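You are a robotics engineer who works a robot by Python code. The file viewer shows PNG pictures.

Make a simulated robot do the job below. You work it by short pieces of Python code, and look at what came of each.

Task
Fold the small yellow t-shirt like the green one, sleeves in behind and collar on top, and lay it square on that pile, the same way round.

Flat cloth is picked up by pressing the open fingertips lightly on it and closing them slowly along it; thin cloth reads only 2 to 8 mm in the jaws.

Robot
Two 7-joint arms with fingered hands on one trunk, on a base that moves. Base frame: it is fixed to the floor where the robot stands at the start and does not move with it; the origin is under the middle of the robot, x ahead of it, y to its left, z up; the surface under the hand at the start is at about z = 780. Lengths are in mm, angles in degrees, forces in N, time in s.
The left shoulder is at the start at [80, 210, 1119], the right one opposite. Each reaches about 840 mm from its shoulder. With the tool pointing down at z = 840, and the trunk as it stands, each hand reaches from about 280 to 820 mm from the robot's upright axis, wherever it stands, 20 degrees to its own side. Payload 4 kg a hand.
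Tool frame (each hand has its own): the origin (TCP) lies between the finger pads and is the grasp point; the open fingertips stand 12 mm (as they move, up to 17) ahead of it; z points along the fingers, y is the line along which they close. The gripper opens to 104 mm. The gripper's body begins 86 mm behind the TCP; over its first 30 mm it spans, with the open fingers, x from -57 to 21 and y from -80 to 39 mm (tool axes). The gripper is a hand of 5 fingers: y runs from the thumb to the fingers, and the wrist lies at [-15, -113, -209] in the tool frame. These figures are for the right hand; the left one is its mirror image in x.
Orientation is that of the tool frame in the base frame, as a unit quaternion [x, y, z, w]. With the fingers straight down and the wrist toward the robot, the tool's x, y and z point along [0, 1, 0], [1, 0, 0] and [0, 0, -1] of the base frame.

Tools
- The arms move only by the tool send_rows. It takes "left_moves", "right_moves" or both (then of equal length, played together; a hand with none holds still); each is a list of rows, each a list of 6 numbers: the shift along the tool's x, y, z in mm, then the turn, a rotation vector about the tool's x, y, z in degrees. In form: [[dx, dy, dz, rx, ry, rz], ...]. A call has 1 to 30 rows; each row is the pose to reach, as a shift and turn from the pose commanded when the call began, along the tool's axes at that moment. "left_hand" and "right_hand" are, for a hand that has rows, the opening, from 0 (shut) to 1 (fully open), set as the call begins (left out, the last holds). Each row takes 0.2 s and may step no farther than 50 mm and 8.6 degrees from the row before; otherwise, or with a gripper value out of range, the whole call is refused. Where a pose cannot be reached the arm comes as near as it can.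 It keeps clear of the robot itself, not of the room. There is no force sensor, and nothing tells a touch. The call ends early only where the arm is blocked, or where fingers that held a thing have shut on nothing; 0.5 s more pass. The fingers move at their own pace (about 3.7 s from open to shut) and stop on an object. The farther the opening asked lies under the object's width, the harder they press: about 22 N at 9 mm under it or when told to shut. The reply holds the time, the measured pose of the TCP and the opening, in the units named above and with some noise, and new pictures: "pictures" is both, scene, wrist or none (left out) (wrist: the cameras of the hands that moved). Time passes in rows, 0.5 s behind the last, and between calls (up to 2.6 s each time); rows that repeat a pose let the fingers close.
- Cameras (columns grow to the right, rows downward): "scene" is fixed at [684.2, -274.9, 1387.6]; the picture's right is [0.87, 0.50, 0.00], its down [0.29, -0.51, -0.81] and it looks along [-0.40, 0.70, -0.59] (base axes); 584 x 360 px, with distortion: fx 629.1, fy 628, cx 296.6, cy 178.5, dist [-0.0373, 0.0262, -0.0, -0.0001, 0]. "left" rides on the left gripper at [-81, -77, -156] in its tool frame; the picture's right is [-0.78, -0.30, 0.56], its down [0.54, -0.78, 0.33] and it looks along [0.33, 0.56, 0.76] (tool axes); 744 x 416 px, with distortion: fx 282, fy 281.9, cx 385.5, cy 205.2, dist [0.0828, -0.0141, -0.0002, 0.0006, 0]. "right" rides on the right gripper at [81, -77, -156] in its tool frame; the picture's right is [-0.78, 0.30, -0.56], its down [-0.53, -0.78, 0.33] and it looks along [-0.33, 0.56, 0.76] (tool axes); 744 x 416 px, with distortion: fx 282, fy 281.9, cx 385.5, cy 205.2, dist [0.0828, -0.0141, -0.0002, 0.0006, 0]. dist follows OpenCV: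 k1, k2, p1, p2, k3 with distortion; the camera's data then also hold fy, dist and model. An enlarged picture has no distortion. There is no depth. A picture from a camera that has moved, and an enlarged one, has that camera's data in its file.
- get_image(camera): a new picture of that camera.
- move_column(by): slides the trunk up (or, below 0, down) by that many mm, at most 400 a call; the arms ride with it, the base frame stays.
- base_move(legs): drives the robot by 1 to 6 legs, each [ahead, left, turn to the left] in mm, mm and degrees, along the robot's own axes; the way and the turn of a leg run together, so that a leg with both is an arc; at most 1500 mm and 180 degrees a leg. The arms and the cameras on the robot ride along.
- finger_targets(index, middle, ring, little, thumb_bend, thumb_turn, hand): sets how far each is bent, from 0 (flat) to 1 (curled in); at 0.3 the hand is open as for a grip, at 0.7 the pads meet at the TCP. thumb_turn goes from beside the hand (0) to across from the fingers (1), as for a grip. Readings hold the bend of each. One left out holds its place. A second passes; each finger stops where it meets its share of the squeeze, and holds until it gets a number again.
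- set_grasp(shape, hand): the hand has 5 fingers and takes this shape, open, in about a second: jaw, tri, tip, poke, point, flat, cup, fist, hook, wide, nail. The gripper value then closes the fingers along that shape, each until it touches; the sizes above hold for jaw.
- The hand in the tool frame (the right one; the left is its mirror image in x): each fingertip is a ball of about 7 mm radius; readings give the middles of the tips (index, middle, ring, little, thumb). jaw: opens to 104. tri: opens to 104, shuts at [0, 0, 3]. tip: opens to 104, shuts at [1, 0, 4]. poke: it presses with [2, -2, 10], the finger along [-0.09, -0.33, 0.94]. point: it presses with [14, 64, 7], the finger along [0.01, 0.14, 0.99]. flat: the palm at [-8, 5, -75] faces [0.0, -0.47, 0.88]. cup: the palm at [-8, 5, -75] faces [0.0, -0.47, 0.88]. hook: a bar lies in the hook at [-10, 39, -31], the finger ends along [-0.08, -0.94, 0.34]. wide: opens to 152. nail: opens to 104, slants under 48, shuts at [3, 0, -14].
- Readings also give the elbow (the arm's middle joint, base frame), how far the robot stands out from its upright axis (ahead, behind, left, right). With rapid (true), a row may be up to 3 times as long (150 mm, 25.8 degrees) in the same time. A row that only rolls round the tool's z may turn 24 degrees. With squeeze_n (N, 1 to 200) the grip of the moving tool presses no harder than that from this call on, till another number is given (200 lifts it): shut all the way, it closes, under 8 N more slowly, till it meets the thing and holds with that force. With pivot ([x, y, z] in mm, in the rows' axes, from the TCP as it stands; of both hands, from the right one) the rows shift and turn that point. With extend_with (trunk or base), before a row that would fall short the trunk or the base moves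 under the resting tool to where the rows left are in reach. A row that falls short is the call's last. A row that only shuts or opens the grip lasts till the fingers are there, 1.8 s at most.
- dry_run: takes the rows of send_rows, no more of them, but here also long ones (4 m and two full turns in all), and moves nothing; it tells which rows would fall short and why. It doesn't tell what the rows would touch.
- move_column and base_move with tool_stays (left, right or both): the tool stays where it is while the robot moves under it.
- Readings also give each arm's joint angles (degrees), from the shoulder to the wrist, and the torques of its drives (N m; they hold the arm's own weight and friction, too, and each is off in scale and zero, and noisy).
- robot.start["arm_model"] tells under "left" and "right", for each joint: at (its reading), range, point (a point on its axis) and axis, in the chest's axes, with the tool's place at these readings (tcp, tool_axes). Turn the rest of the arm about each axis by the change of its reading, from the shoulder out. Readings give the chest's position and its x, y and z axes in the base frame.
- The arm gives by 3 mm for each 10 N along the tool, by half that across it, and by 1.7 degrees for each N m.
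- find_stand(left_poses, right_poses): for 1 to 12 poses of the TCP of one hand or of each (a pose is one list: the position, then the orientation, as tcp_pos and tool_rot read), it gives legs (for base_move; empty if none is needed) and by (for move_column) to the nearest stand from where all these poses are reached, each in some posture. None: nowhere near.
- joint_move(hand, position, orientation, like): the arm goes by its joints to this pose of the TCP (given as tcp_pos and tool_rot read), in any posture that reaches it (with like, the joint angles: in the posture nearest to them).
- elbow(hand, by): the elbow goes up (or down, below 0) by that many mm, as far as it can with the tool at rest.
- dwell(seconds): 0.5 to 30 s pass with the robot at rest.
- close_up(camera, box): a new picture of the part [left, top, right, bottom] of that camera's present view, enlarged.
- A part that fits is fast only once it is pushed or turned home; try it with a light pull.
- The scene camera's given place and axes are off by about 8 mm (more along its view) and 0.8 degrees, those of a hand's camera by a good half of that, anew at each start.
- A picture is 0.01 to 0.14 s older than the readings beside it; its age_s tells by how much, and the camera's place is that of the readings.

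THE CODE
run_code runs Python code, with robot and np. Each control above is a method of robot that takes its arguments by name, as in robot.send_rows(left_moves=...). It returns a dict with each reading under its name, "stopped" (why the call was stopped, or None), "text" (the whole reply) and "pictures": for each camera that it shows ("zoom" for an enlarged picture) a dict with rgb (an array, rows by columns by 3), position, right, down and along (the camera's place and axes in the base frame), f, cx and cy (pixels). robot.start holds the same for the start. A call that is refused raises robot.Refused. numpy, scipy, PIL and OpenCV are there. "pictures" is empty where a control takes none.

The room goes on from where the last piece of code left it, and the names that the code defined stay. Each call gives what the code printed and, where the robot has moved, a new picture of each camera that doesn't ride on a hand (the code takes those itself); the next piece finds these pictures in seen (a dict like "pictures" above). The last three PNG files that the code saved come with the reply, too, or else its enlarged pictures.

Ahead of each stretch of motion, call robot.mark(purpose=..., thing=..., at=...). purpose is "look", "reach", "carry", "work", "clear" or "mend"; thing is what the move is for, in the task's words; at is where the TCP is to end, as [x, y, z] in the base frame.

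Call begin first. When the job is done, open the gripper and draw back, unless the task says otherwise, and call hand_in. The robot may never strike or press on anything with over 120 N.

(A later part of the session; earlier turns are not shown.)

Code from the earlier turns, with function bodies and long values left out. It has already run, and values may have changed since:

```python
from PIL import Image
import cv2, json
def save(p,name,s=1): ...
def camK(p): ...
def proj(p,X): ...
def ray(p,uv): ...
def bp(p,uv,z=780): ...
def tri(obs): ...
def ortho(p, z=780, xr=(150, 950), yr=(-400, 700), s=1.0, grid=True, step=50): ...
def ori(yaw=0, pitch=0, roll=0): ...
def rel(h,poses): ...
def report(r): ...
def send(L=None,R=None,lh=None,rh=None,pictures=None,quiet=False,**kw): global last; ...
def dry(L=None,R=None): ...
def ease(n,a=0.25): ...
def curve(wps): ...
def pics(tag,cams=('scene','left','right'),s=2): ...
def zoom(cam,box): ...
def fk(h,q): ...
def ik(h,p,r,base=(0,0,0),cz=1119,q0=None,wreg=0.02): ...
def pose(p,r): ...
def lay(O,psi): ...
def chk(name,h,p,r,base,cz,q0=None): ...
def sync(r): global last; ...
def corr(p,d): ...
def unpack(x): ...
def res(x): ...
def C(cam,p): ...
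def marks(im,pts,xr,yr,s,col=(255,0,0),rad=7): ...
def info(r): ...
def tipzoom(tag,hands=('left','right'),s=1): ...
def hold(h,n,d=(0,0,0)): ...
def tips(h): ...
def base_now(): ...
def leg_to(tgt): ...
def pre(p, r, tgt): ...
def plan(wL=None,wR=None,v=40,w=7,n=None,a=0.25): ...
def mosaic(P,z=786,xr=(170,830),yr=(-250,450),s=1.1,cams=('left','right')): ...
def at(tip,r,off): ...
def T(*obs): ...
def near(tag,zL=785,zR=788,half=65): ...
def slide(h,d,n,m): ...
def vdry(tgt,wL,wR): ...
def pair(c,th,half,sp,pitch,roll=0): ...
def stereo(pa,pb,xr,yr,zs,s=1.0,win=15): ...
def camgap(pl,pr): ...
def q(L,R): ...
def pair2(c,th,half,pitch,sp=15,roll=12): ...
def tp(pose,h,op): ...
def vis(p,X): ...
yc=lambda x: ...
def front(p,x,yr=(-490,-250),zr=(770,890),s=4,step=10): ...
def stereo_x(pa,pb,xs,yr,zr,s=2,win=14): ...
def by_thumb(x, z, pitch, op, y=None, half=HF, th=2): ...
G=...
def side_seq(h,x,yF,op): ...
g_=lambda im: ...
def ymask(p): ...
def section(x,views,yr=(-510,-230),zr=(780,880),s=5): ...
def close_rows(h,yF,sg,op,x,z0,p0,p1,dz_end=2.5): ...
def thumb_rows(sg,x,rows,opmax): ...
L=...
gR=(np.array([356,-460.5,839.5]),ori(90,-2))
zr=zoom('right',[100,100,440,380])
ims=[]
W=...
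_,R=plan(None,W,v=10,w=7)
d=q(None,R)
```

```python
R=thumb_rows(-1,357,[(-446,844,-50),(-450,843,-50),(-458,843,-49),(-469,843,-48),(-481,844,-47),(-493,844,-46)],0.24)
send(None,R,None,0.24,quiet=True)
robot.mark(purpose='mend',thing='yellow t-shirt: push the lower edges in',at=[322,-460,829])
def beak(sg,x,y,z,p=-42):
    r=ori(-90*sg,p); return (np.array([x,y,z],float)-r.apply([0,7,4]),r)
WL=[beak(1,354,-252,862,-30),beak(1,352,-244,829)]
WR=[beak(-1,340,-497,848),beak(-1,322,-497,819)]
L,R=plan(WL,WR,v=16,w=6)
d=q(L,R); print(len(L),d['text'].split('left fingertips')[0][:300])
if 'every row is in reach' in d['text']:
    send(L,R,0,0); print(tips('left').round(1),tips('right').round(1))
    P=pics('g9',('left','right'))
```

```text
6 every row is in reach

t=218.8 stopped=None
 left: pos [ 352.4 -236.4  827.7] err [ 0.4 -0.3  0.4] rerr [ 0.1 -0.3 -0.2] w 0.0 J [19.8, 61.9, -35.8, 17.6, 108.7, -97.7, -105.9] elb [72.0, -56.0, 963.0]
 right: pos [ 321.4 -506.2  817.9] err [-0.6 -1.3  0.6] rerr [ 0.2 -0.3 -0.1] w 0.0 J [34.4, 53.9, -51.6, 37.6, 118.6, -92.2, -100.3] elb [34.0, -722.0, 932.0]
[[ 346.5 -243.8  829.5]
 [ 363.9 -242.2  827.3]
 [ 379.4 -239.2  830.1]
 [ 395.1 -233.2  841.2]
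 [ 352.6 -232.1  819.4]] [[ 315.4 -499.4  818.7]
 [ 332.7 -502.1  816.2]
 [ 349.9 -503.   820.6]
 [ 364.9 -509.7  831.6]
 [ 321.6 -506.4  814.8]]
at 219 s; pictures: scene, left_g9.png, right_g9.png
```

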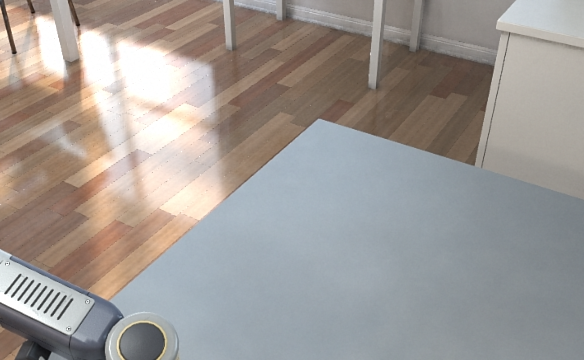

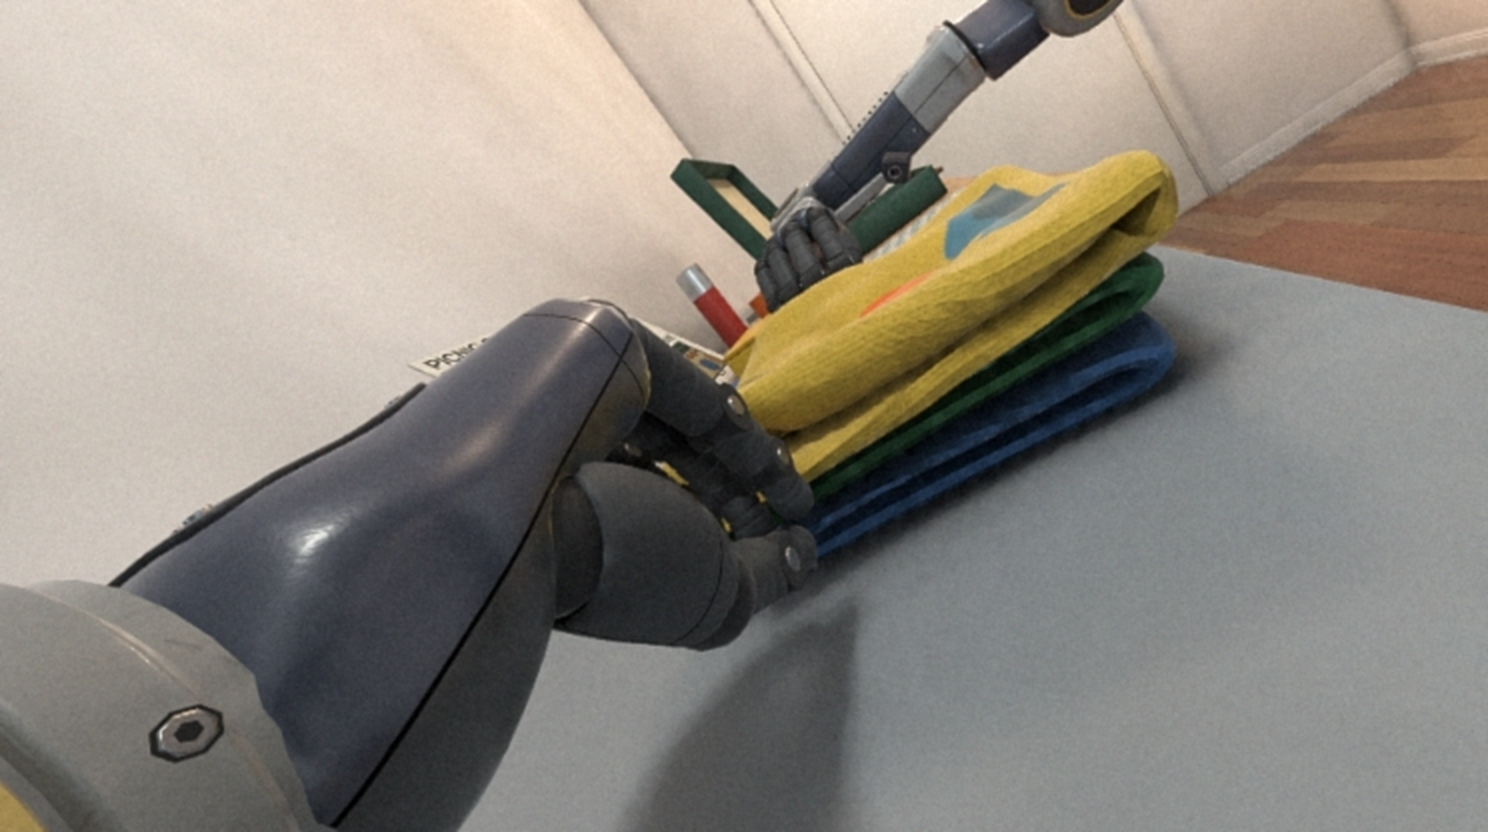

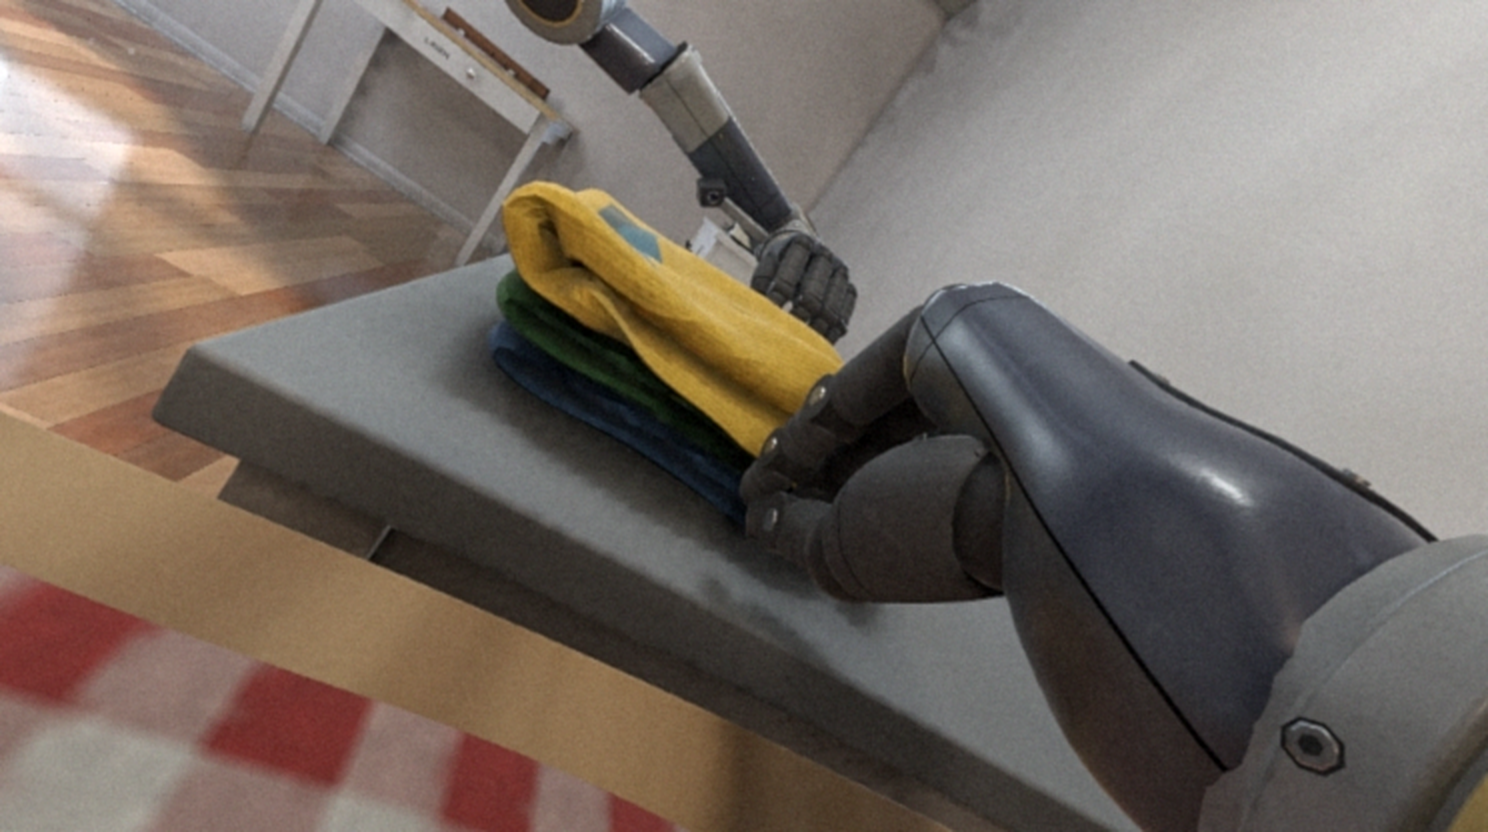

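```python
Pg9=P
def sidev(p,y,xr=(170,450),zr=(770,890),s=4.5,step=10):
    xs=np.arange(xr[0],xr[1],1/s); zs=np.arange(zr[1],zr[0],-1/s); Zg,Xg=np.meshgrid(zs,xs,indexing='ij')
    uv=proj(p,np.stack([Xg,np.full_like(Zg,y),Zg],-1)).astype(np.float32)
    im=g_(cv2.remap(p['rgb'].astype(np.uint8),uv[...,0],uv[...,1],cv2.INTER_CUBIC)); ov=im.copy()
    for z in range(zr[0],zr[1]+1,step): cv2.line(ov,(0,int((zr[1]-z)*s)),(im.shape[1],int((zr[1]-z)*s)),(255,255,255),1)
    for x in range(xr[0],xr[1]+1,step): cv2.line(ov,(int((x-xr[0])*s),0),(int((x-xr[0])*s),im.shape[0]),(255,255,255),1)
    im=cv2.addWeighted(ov,0.2,im,0.8,0)
    for z in range(zr[0],zr[1]+1,10): cv2.putText(im,str(z),(2,int((zr[1]-z)*s)-2),0,0.4,(255,0,255),1)
    for x in range(xr[0],xr[1]+1,20): cv2.putText(im,str(x),(int((x-xr[0])*s)+2,12),0,0.4,(255,0,255),1)
    return im
zl=zoom('left',[330,60,610,310]); zr=zoom('right',[230,70,470,290])
Image.fromarray(np.vstack([sidev(C('left',zl),-270),sidev(C('right',zr),-470)])).save('fr.png')
```

```text
at 219 s; pictures: fr.png
```

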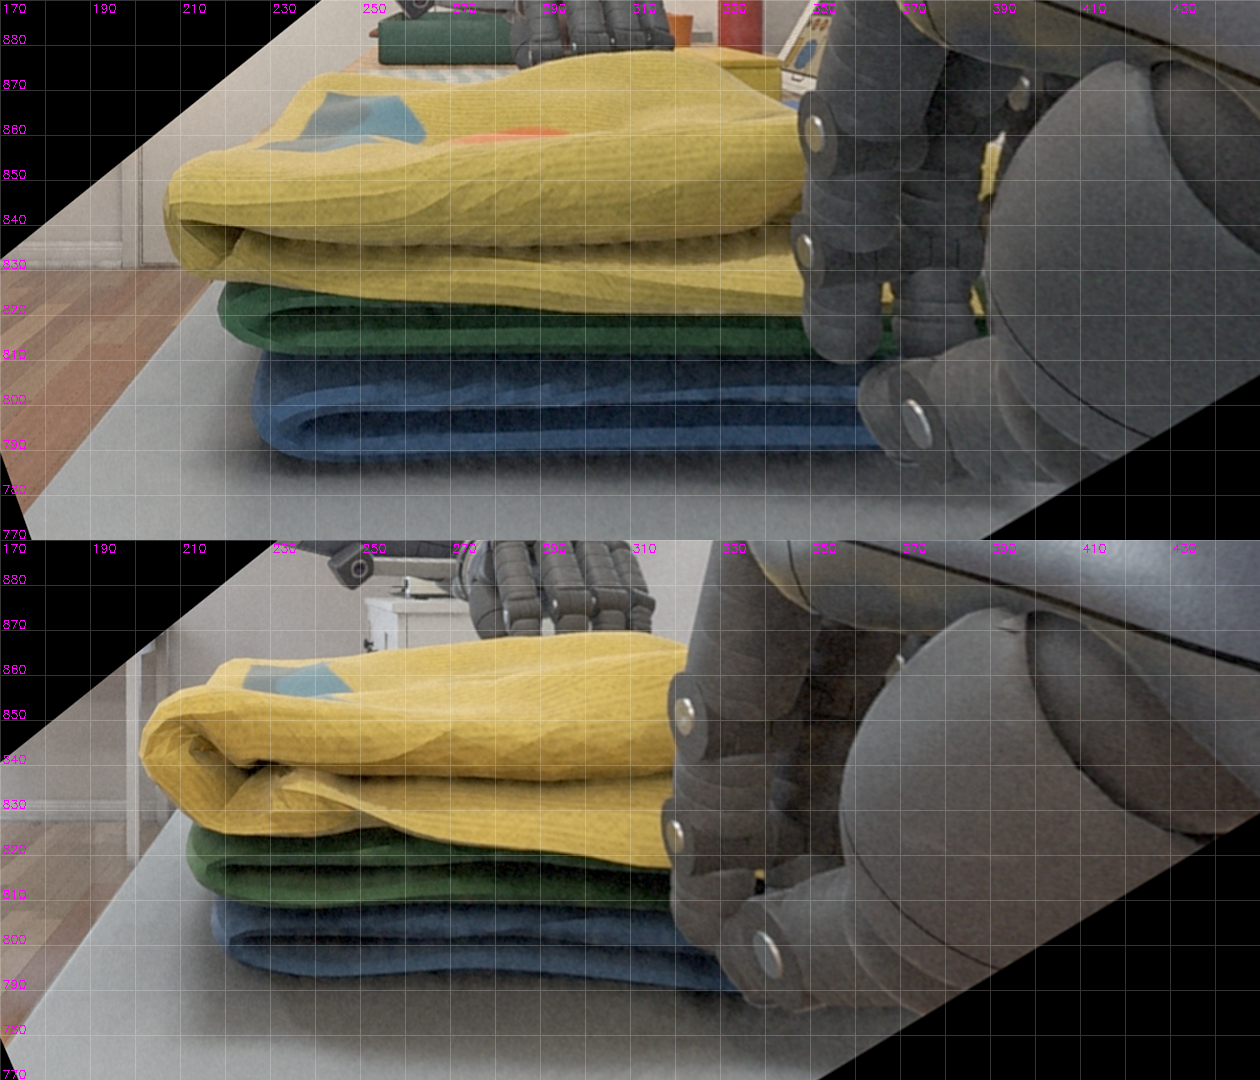

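```python
WL=[beak(1,352,-253,825),beak(1,352,-266,827),beak(1,352,-279,831)]
WR=[beak(-1,322,-484,819),beak(-1,322,-469,824),beak(-1,322,-453,831)]
L,R=plan(WL,WR,v=8,w=6); print(len(L))
send(L,R); print(tips('left').round(1),tips('right').round(1))
P=pics('ga',('left','right'))
```

```text
7
t=220.7 stopped=None
 left: pos [ 352.7 -270.1  830. ] err [0.7 1.  0.7] rerr [ 0.1 -0.1 -0.1] w 0.0 J [18.8, 59.6, -38.7, 23.7, 111.5, -93.0, -102.3] elb [68.0, -62.0, 953.0]
 right: pos [ 321.8 -462.9  830.9] err [-0.2 -2.   1.6] rerr [ 0.2 -0.3 -0.1] w 0.0 J [32.8, 52.6, -53.2, 44.4, 119.2, -86.1, -95.7] elb [34.0, -714.0, 927.0]
[[ 348.6 -274.1  828.2]
 [ 366.  -271.9  828.2]
 [ 379.4 -270.8  830.2]
 [ 396.  -264.3  840.6]
 [ 355.3 -270.   828.5]] [[ 319.7 -453.9  833.5]
 [ 333.  -461.2  828.9]
 [ 348.5 -464.   830.3]
 [ 364.6 -469.2  841.6]
 [ 322.3 -462.1  829.6]]
at 222 s; pictures: scene, left_ga.png, right_ga.png
```

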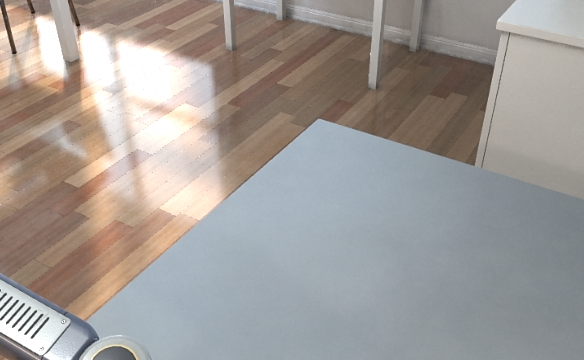

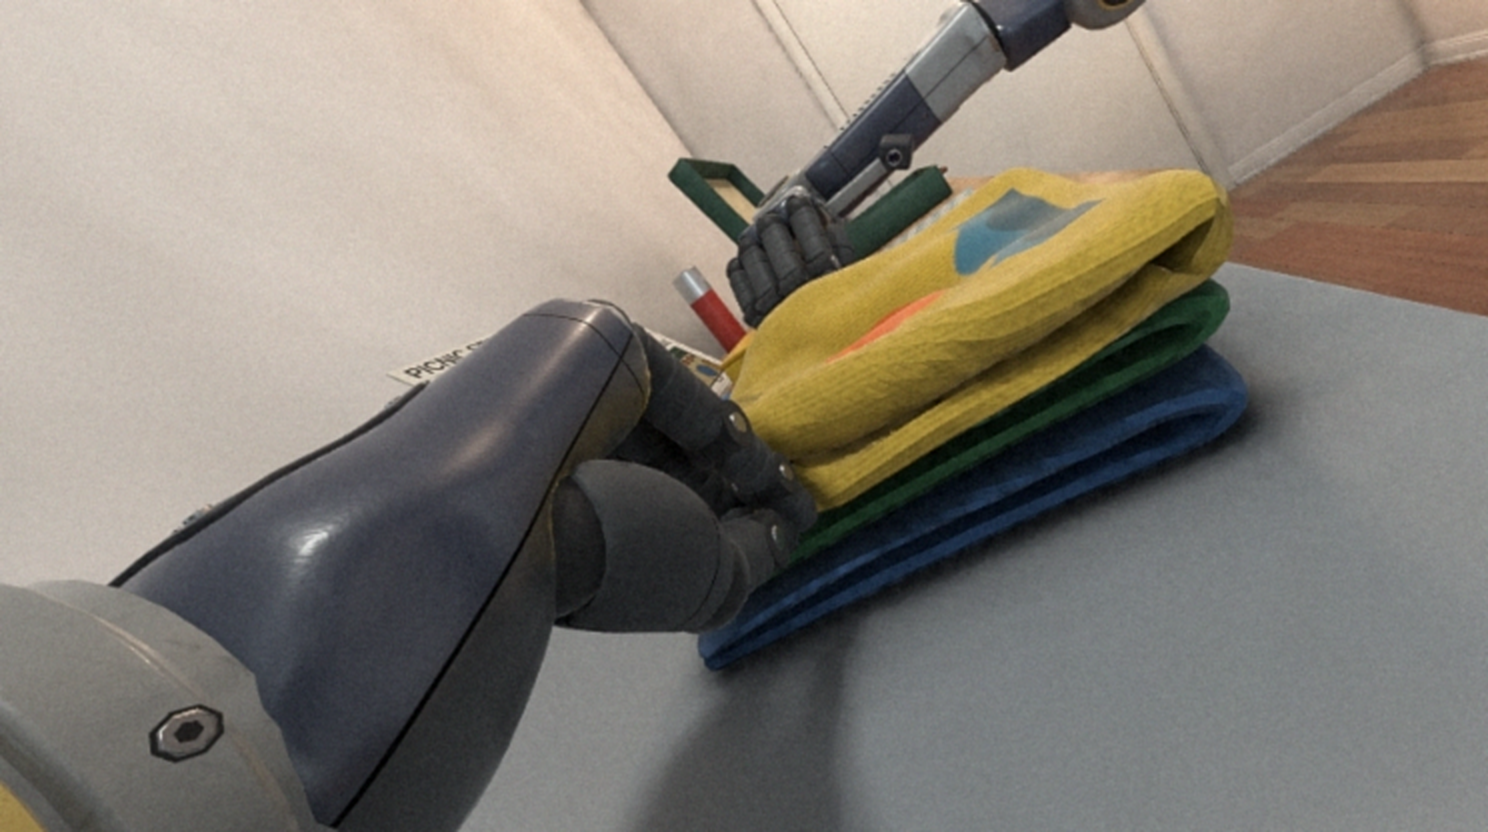

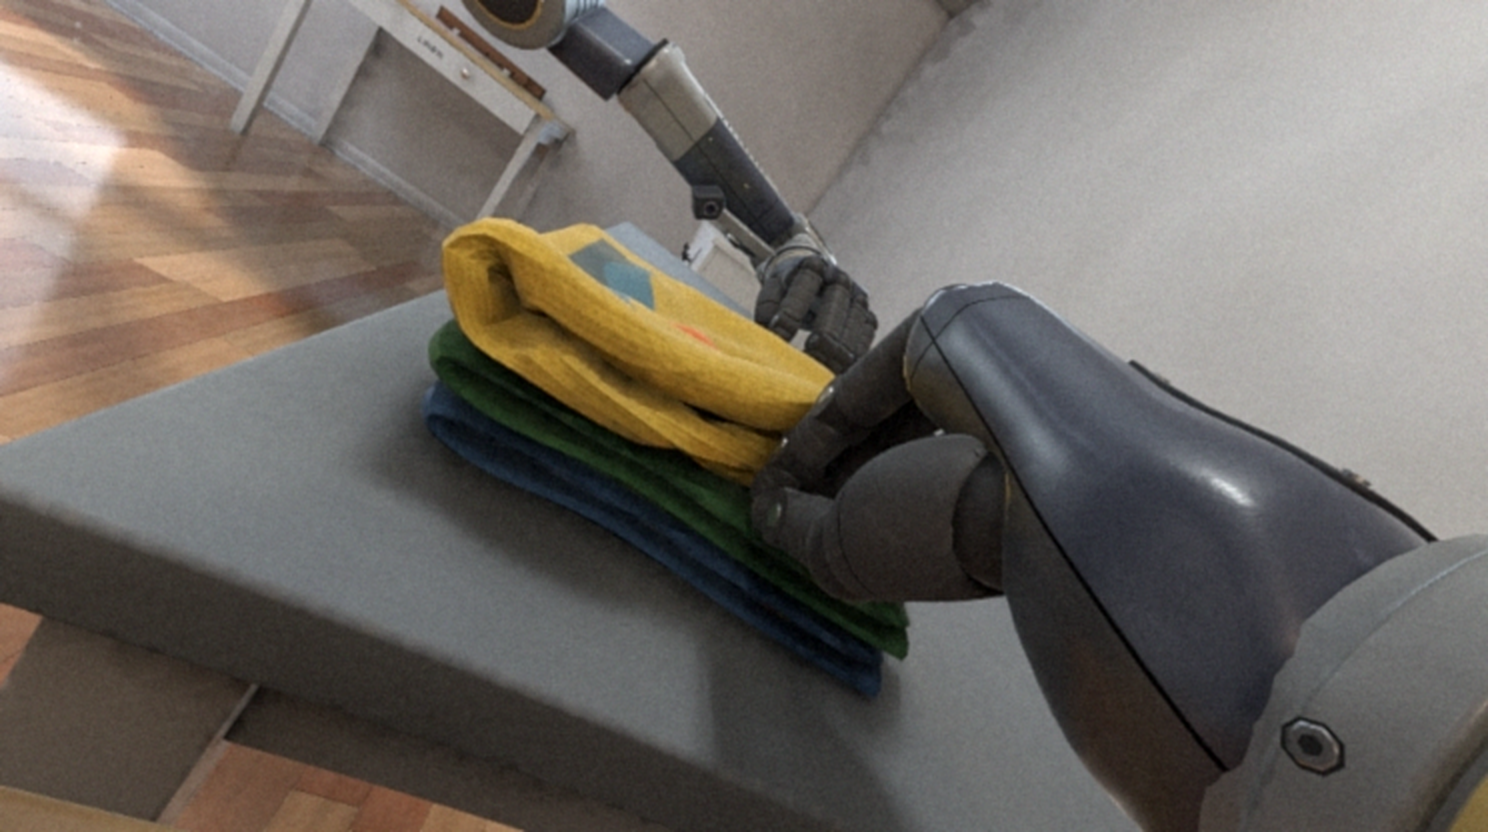

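```python
robot.mark(purpose='clear',thing='yellow t-shirt',at=[345,-262,915])
WL=[beak(1,352,-255,832),beak(1,350,-246,865,-30),(np.array([345,-262,915.]),ori(-90,-3))]
WR=[beak(-1,322,-478,832),beak(-1,330,-490,865,-30),(np.array([345,-474,915.]),ori(90,-3))]
L,R=plan(WL,WR,v=20,w=6)
d=q(L,R); print(len(L),d['text'].split('left fingertips')[0][:300])
if 'every row is in reach' in d['text']:
    send(L,R,0.3,0.3)
    P=pics('gb',('left','right'))
    Image.fromarray(mosaic(P,z=840,xr=(150,520),yr=(-560,-190),s=2)).save('mos.png')
```

```text
11 every row is in reach

t=225.7 stopped=None
 left: pos [ 344.8 -262.6  915.3] err [-0.2 -0.6  0.3] rerr [ 0.  0. -0.] w 30.4 J [22.1, 74.0, -53.7, 52.7, 91.4, -91.1, -65.3] elb [92.0, -32.0, 1024.0]
 right: pos [ 345.2 -475.4  915. ] err [ 0.2 -1.4  0. ] rerr [ 0.1 -0.2 -0. ] w 31.4 J [28.8, 77.4, -64.7, 56.3, 101.3, -85.5, -64.2] elb [95.0, -730.0, 1044.0]
at 226 s; pictures: scene, left_gb.png, right_gb.png, mos.png
```

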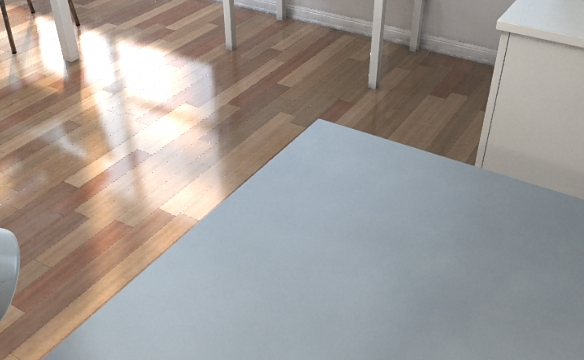

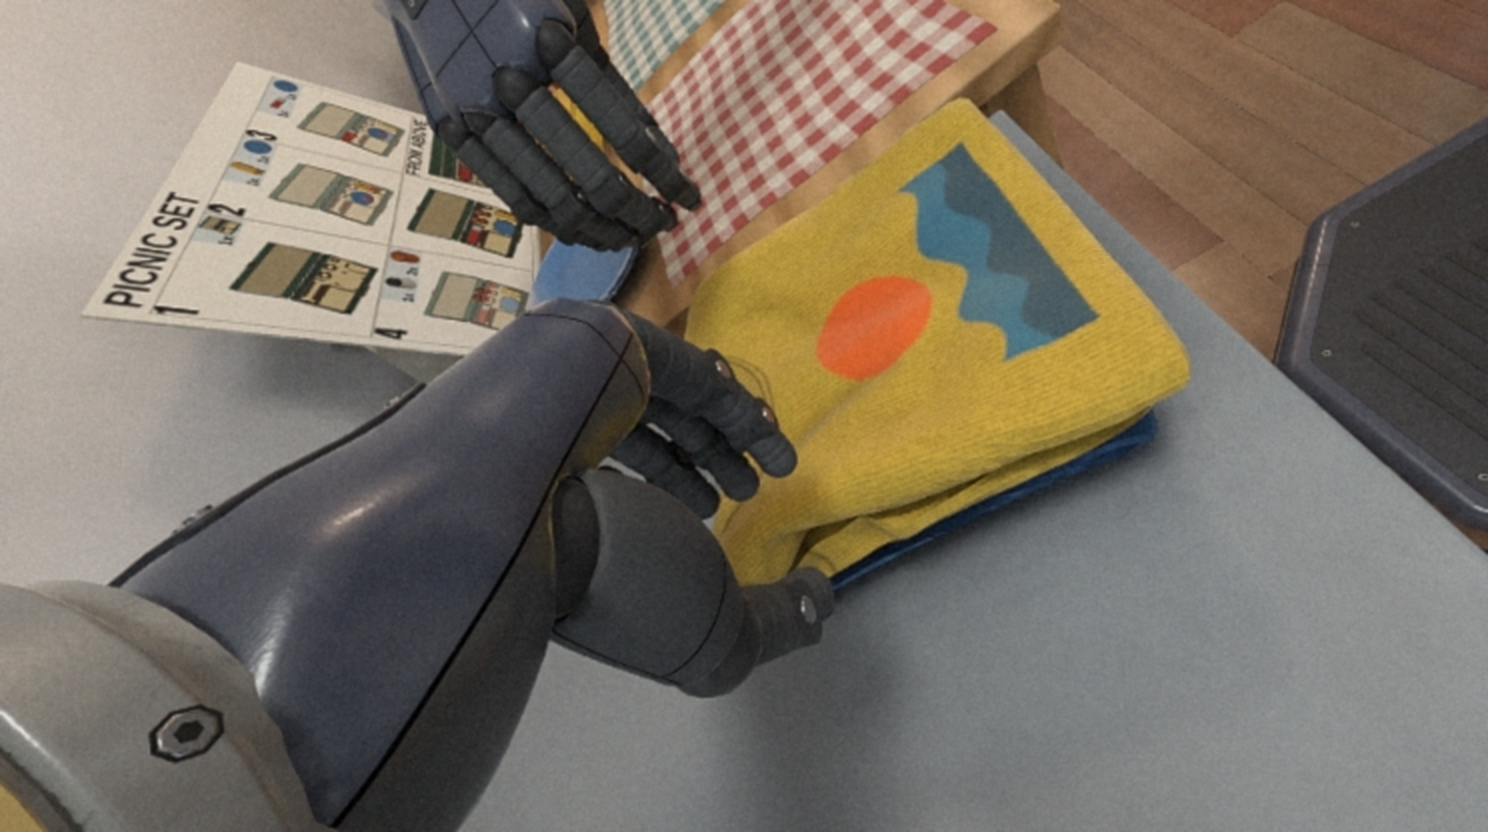

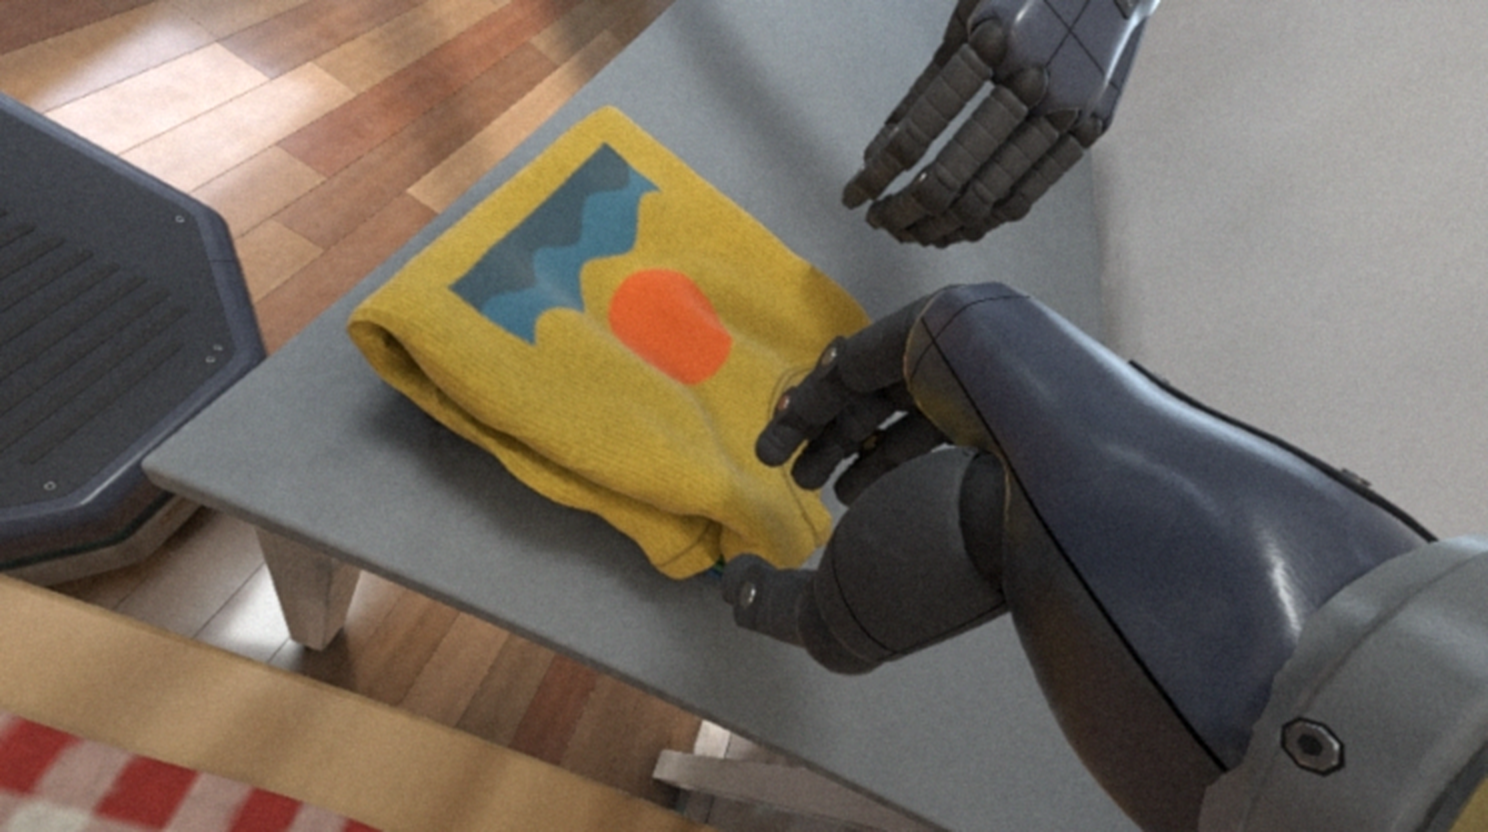

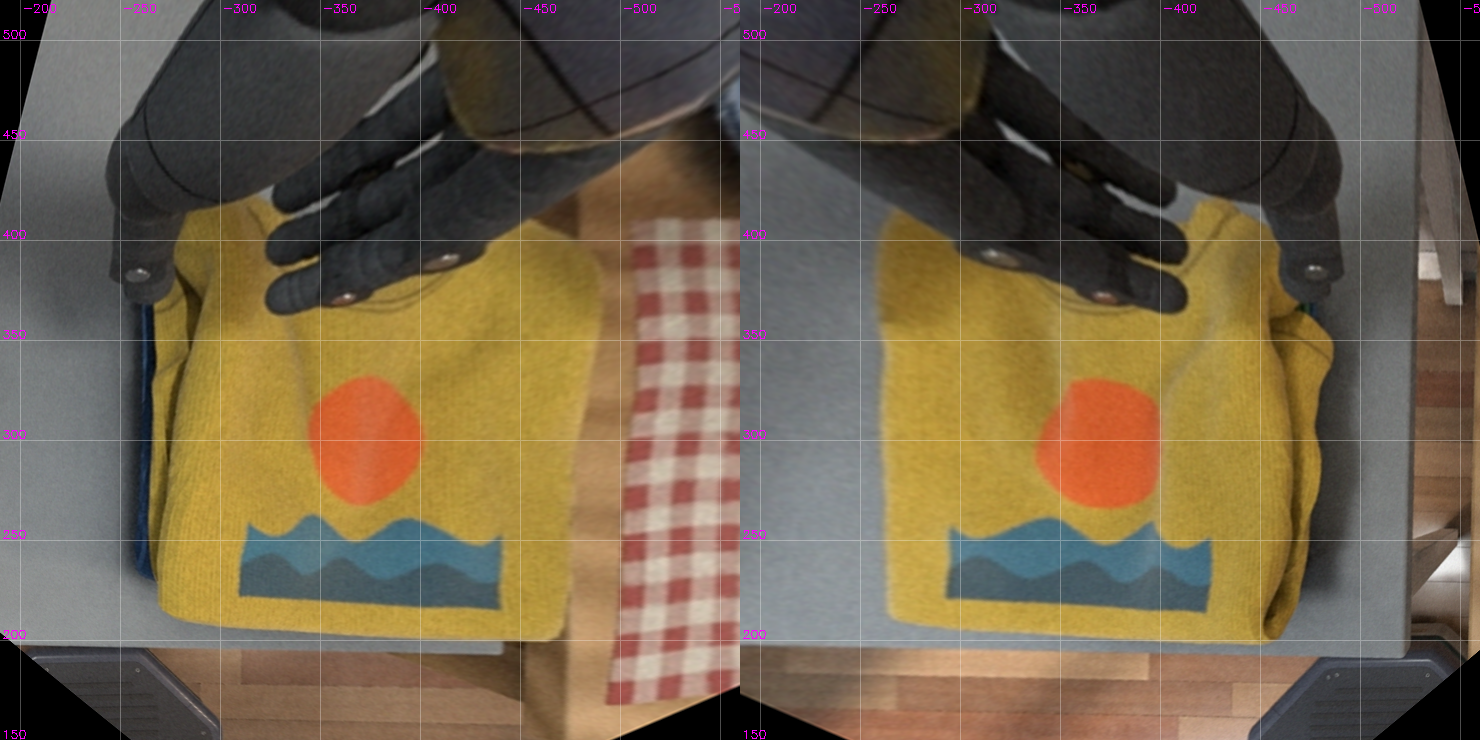

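```python
Pgb=P
zl=zoom('left',[330,30,620,340]); zr=zoom('right',[160,40,450,320])
Image.fromarray(g_(zl['rgb'])[:,130:-130]).resize((1160,998),Image.LANCZOS).save('z1.png'); Image.fromarray(g_(zr['rgb'])[:,130:-130]).resize((1160,998),Image.LANCZOS).save('z2.png')
a=ortho(C('left',zl),826,(180,440),(-370,-230),3.8,step=10); b=ortho(C('right',zr),820,(180,440),(-510,-370),3.8,step=10)
Image.fromarray(g_(np.hstack([a,b]))).save('mos.png')
for k,(u,v) in {'print BL':((1098,317),(604,142)),'print BR':((961,143),(449,288)),'print TL':((1006,362),(660,190)),'print TR':((900,189),(532,345))}.items(): print(k,T(('left',P['left'],u),('right',P['right'],v)))
```

```text
print BL (array([ 223.4, -304.2,  849. ]), [0.8, 0.8])
print BR (array([ 217. , -428.5,  849.2]), [0.6, 0.6])
print TL (array([ 257.9, -307.1,  849.9]), [0.7, 0.7])
print TR (array([ 251.5, -430.5,  848.4]), [0.3, 0.3])
at 226 s; pictures: z1.png, z2.png, mos.png
```

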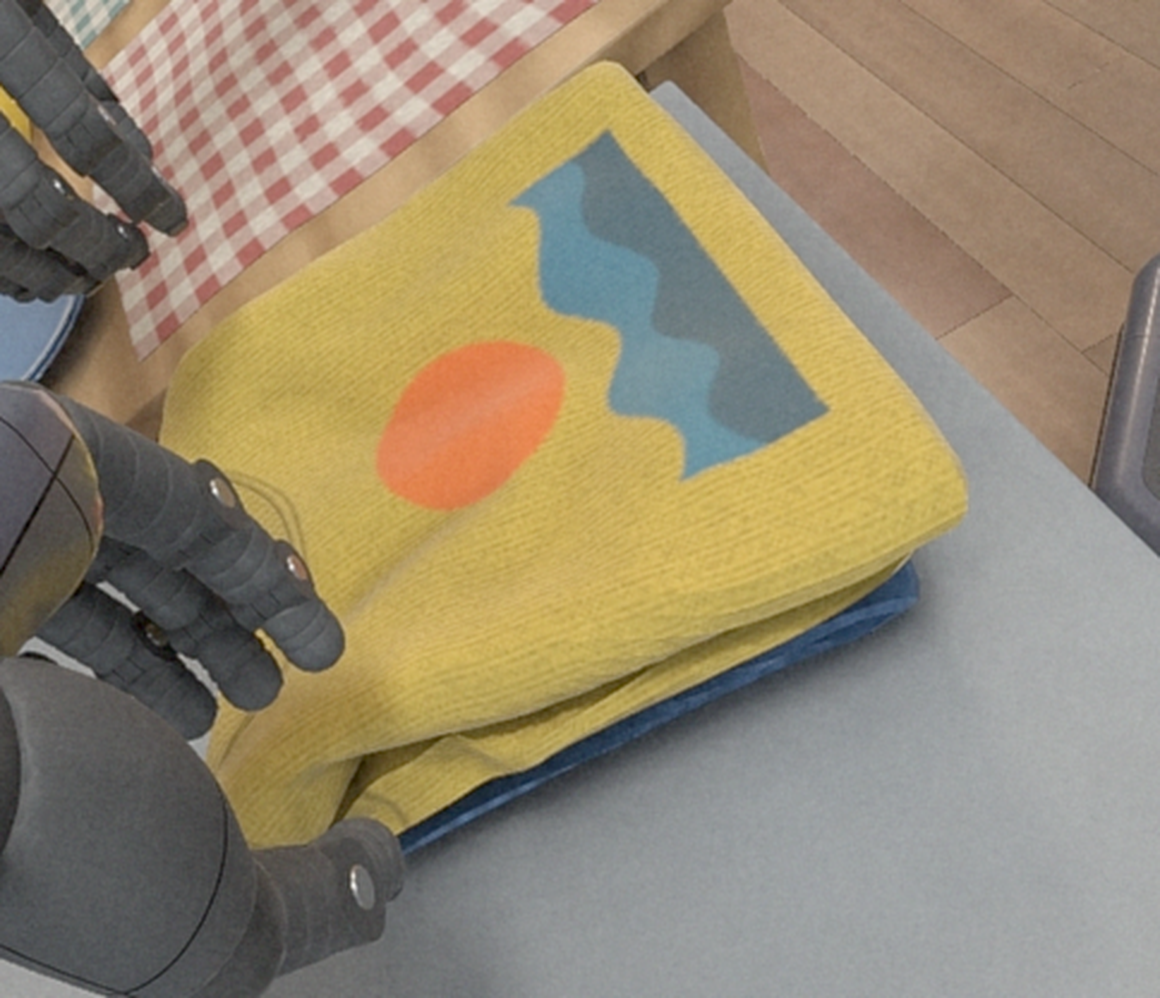

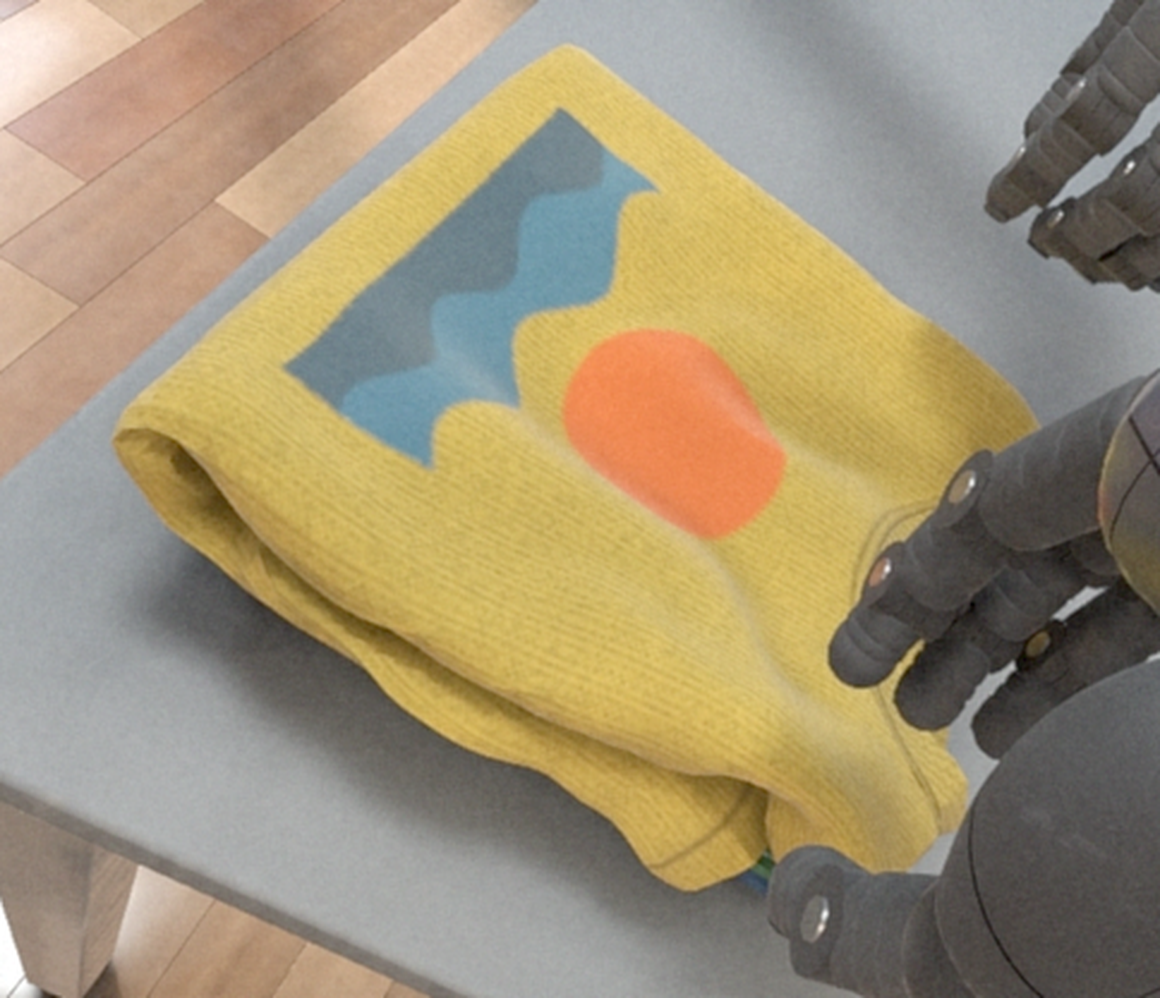

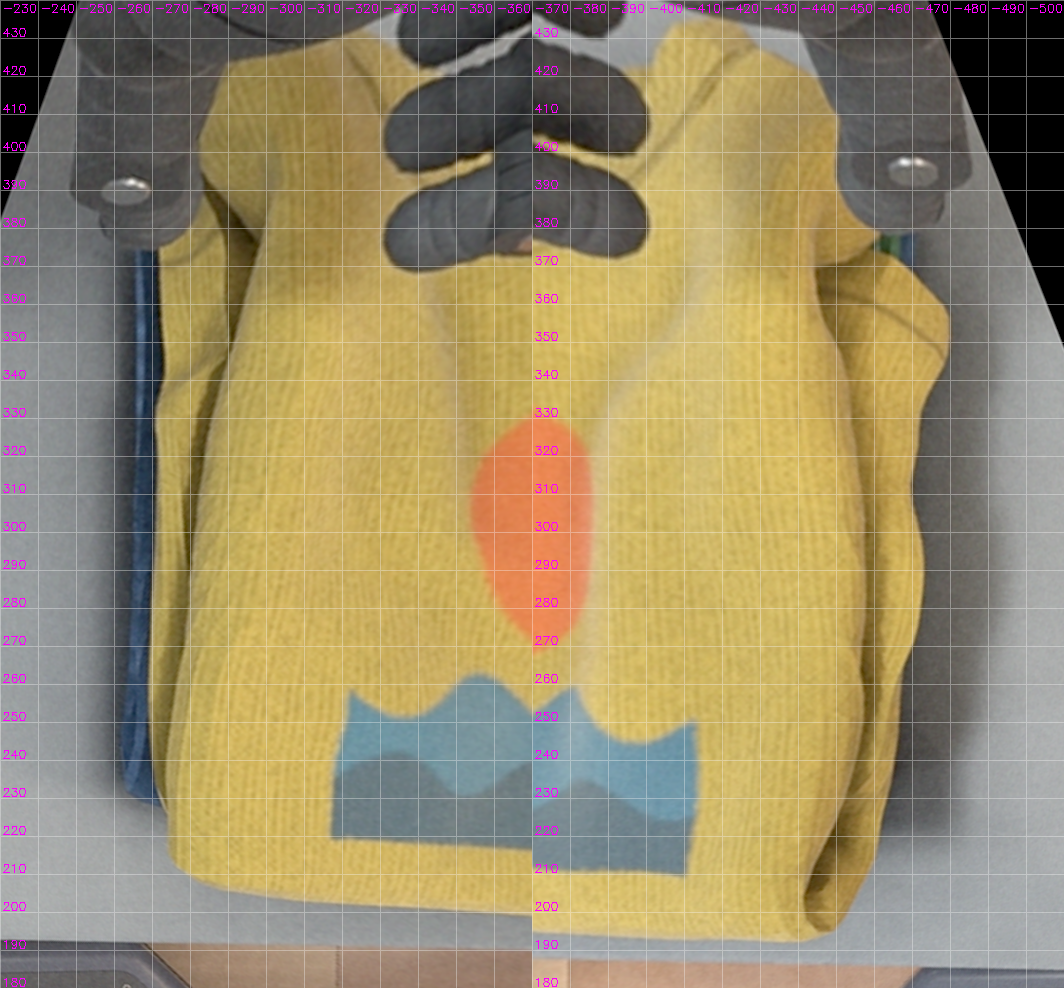

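```python
robot.mark(purpose='work',thing='yellow t-shirt: pat the shoulders flat',at=[350,-283,849])
def fing(sg,x,y,z,op=0.3,p=0):
    r=ori(-90*sg,p); return (np.array([x,y,z],float)-r.apply([0,7+52*op,4]),r)
WL=[fing(1,349,-304,880),fing(1,350,-306,845)]
WR=[fing(-1,349,-435,880),fing(-1,350,-433,845)]
L,R=plan(WL,WR,v=16,w=6); print(len(L))
send(L,R); print(tips('left').round(1),tips('right').round(1))
P=pics('gc',('left','right'))
```

```text
6
t=227.3 stopped=None
 left: pos [ 349.6 -283.6  849.3] err [-0.4 -0.2  0.3] rerr [-0.2 -0.1 -0. ] w 30.6 J [18.3, 68.7, -56.3, 49.8, 86.3, -85.1, -68.2] elb [91.0, -52.0, 1000.0]
 right: pos [ 349.6 -456.7  849.2] err [-0.4 -1.1  0.2] rerr [ 0.1 -0.2  0.1] w 31.4 J [25.1, 72.5, -68.7, 53.4, 96.9, -79.8, -66.8] elb [98.0, -712.0, 1022.0]
[[ 344.6 -306.9  845.5]
 [ 360.4 -306.6  845.3]
 [ 376.4 -306.3  849.3]
 [ 392.3 -310.3  861.8]
 [ 349.2 -259.3  845.9]] [[ 343.7 -435.   845.8]
 [ 361.5 -434.9  845.6]
 [ 378.2 -433.9  848.6]
 [ 391.6 -432.   861.4]
 [ 350.2 -480.2  846. ]]
at 227 s; pictures: scene, left_gc.png, right_gc.png
```

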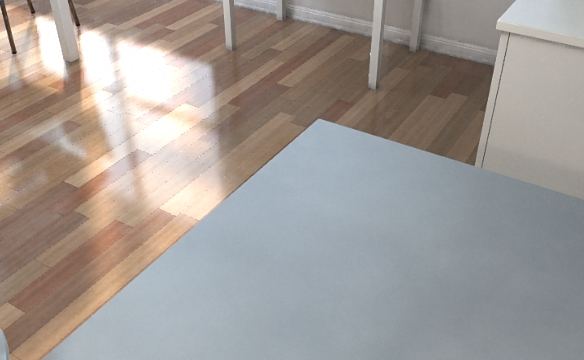

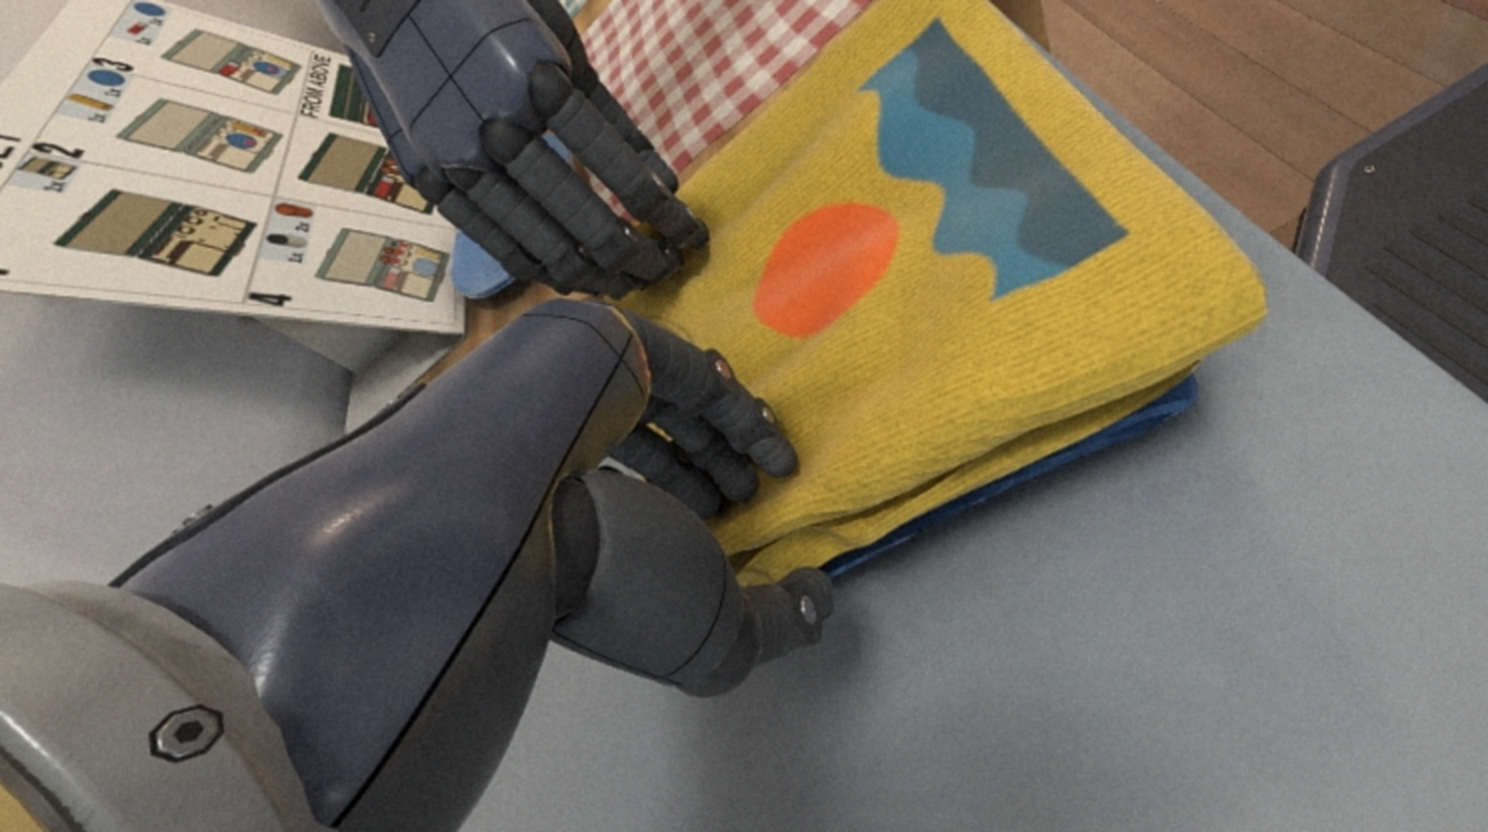

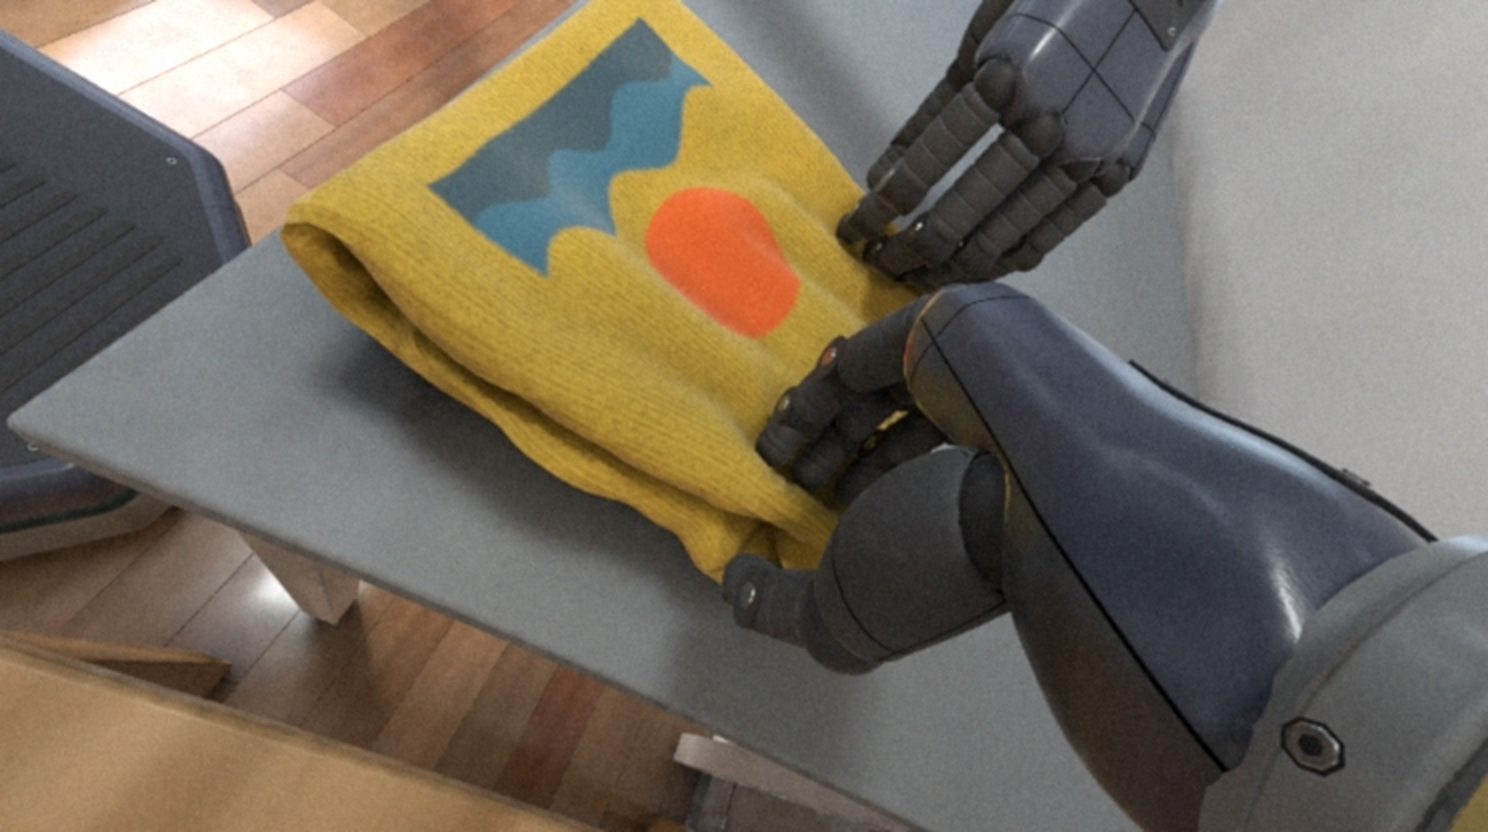

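```python
WL=[fing(1,350,-296,845),fing(1,350,-292,862),fing(1,348,-288,890)]
WR=[fing(-1,350,-443,845),fing(-1,350,-447,862),fing(-1,348,-451,890)]
L,R=plan(WL,WR,v=11,w=6); send(L,R,quiet=True)
robot.mark(purpose='clear',thing='folded yellow t-shirt on the pile',at=[320,-370,1020])
e=pair2([320,-370,1020],0,98,0)
m=((np.array([340,-262,960.]),ori(-65,0)),(np.array([340,-478,960.]),ori(65,0)))
L,R=plan([m[0],e[0]],[m[1],e[1]],v=35,w=8)
d=q(L,R); print(len(L),d['text'].split('left fingertips')[0][:300])
if 'every row is in reach' in d['text']:
    send(L,R,1,1)
    P=pics('gd',('left','right'))
    zl=zoom('left',[370,150,700,416]); zr=zoom('right',[70,150,400,416]); ims=[]
    for h,z in (('left',zl),('right',zr)):
        a=ortho(C(h,z),838,(170,460),(-500,-240),2.9,step=10)
        cv2.polylines(a,[np.c_[(-240-G[:,1])*2.9,(460-G[:,0])*2.9].astype(np.int32)],True,(0,160,0),1); ims.append(a)
    Image.fromarray(np.hstack(ims)).save('mos.png')
```

```text
11 every row is in reach

t=232.0 stopped=None
 left: pos [ 320.  -272.7 1020.5] err [ 0.  -0.7  0.5] rerr [-0.1 -0.2  0.1] w 98.2 J [31.1, 79.5, -54.7, 89.0, 64.7, -87.0, 34.8] elb [75.0, 11.0, 1050.0]
 right: pos [ 319.5 -469.5 1020.6] err [-0.5 -1.5  0.6] rerr [ 0.1 -0.2  0. ] w 101.2 J [41.6, 91.5, -69.0, 91.4, 78.3, -74.4, 40.0] elb [62.0, -788.0, 1117.0]
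at 232 s; pictures: scene, left_gd.png, right_gd.png, mos.png
```

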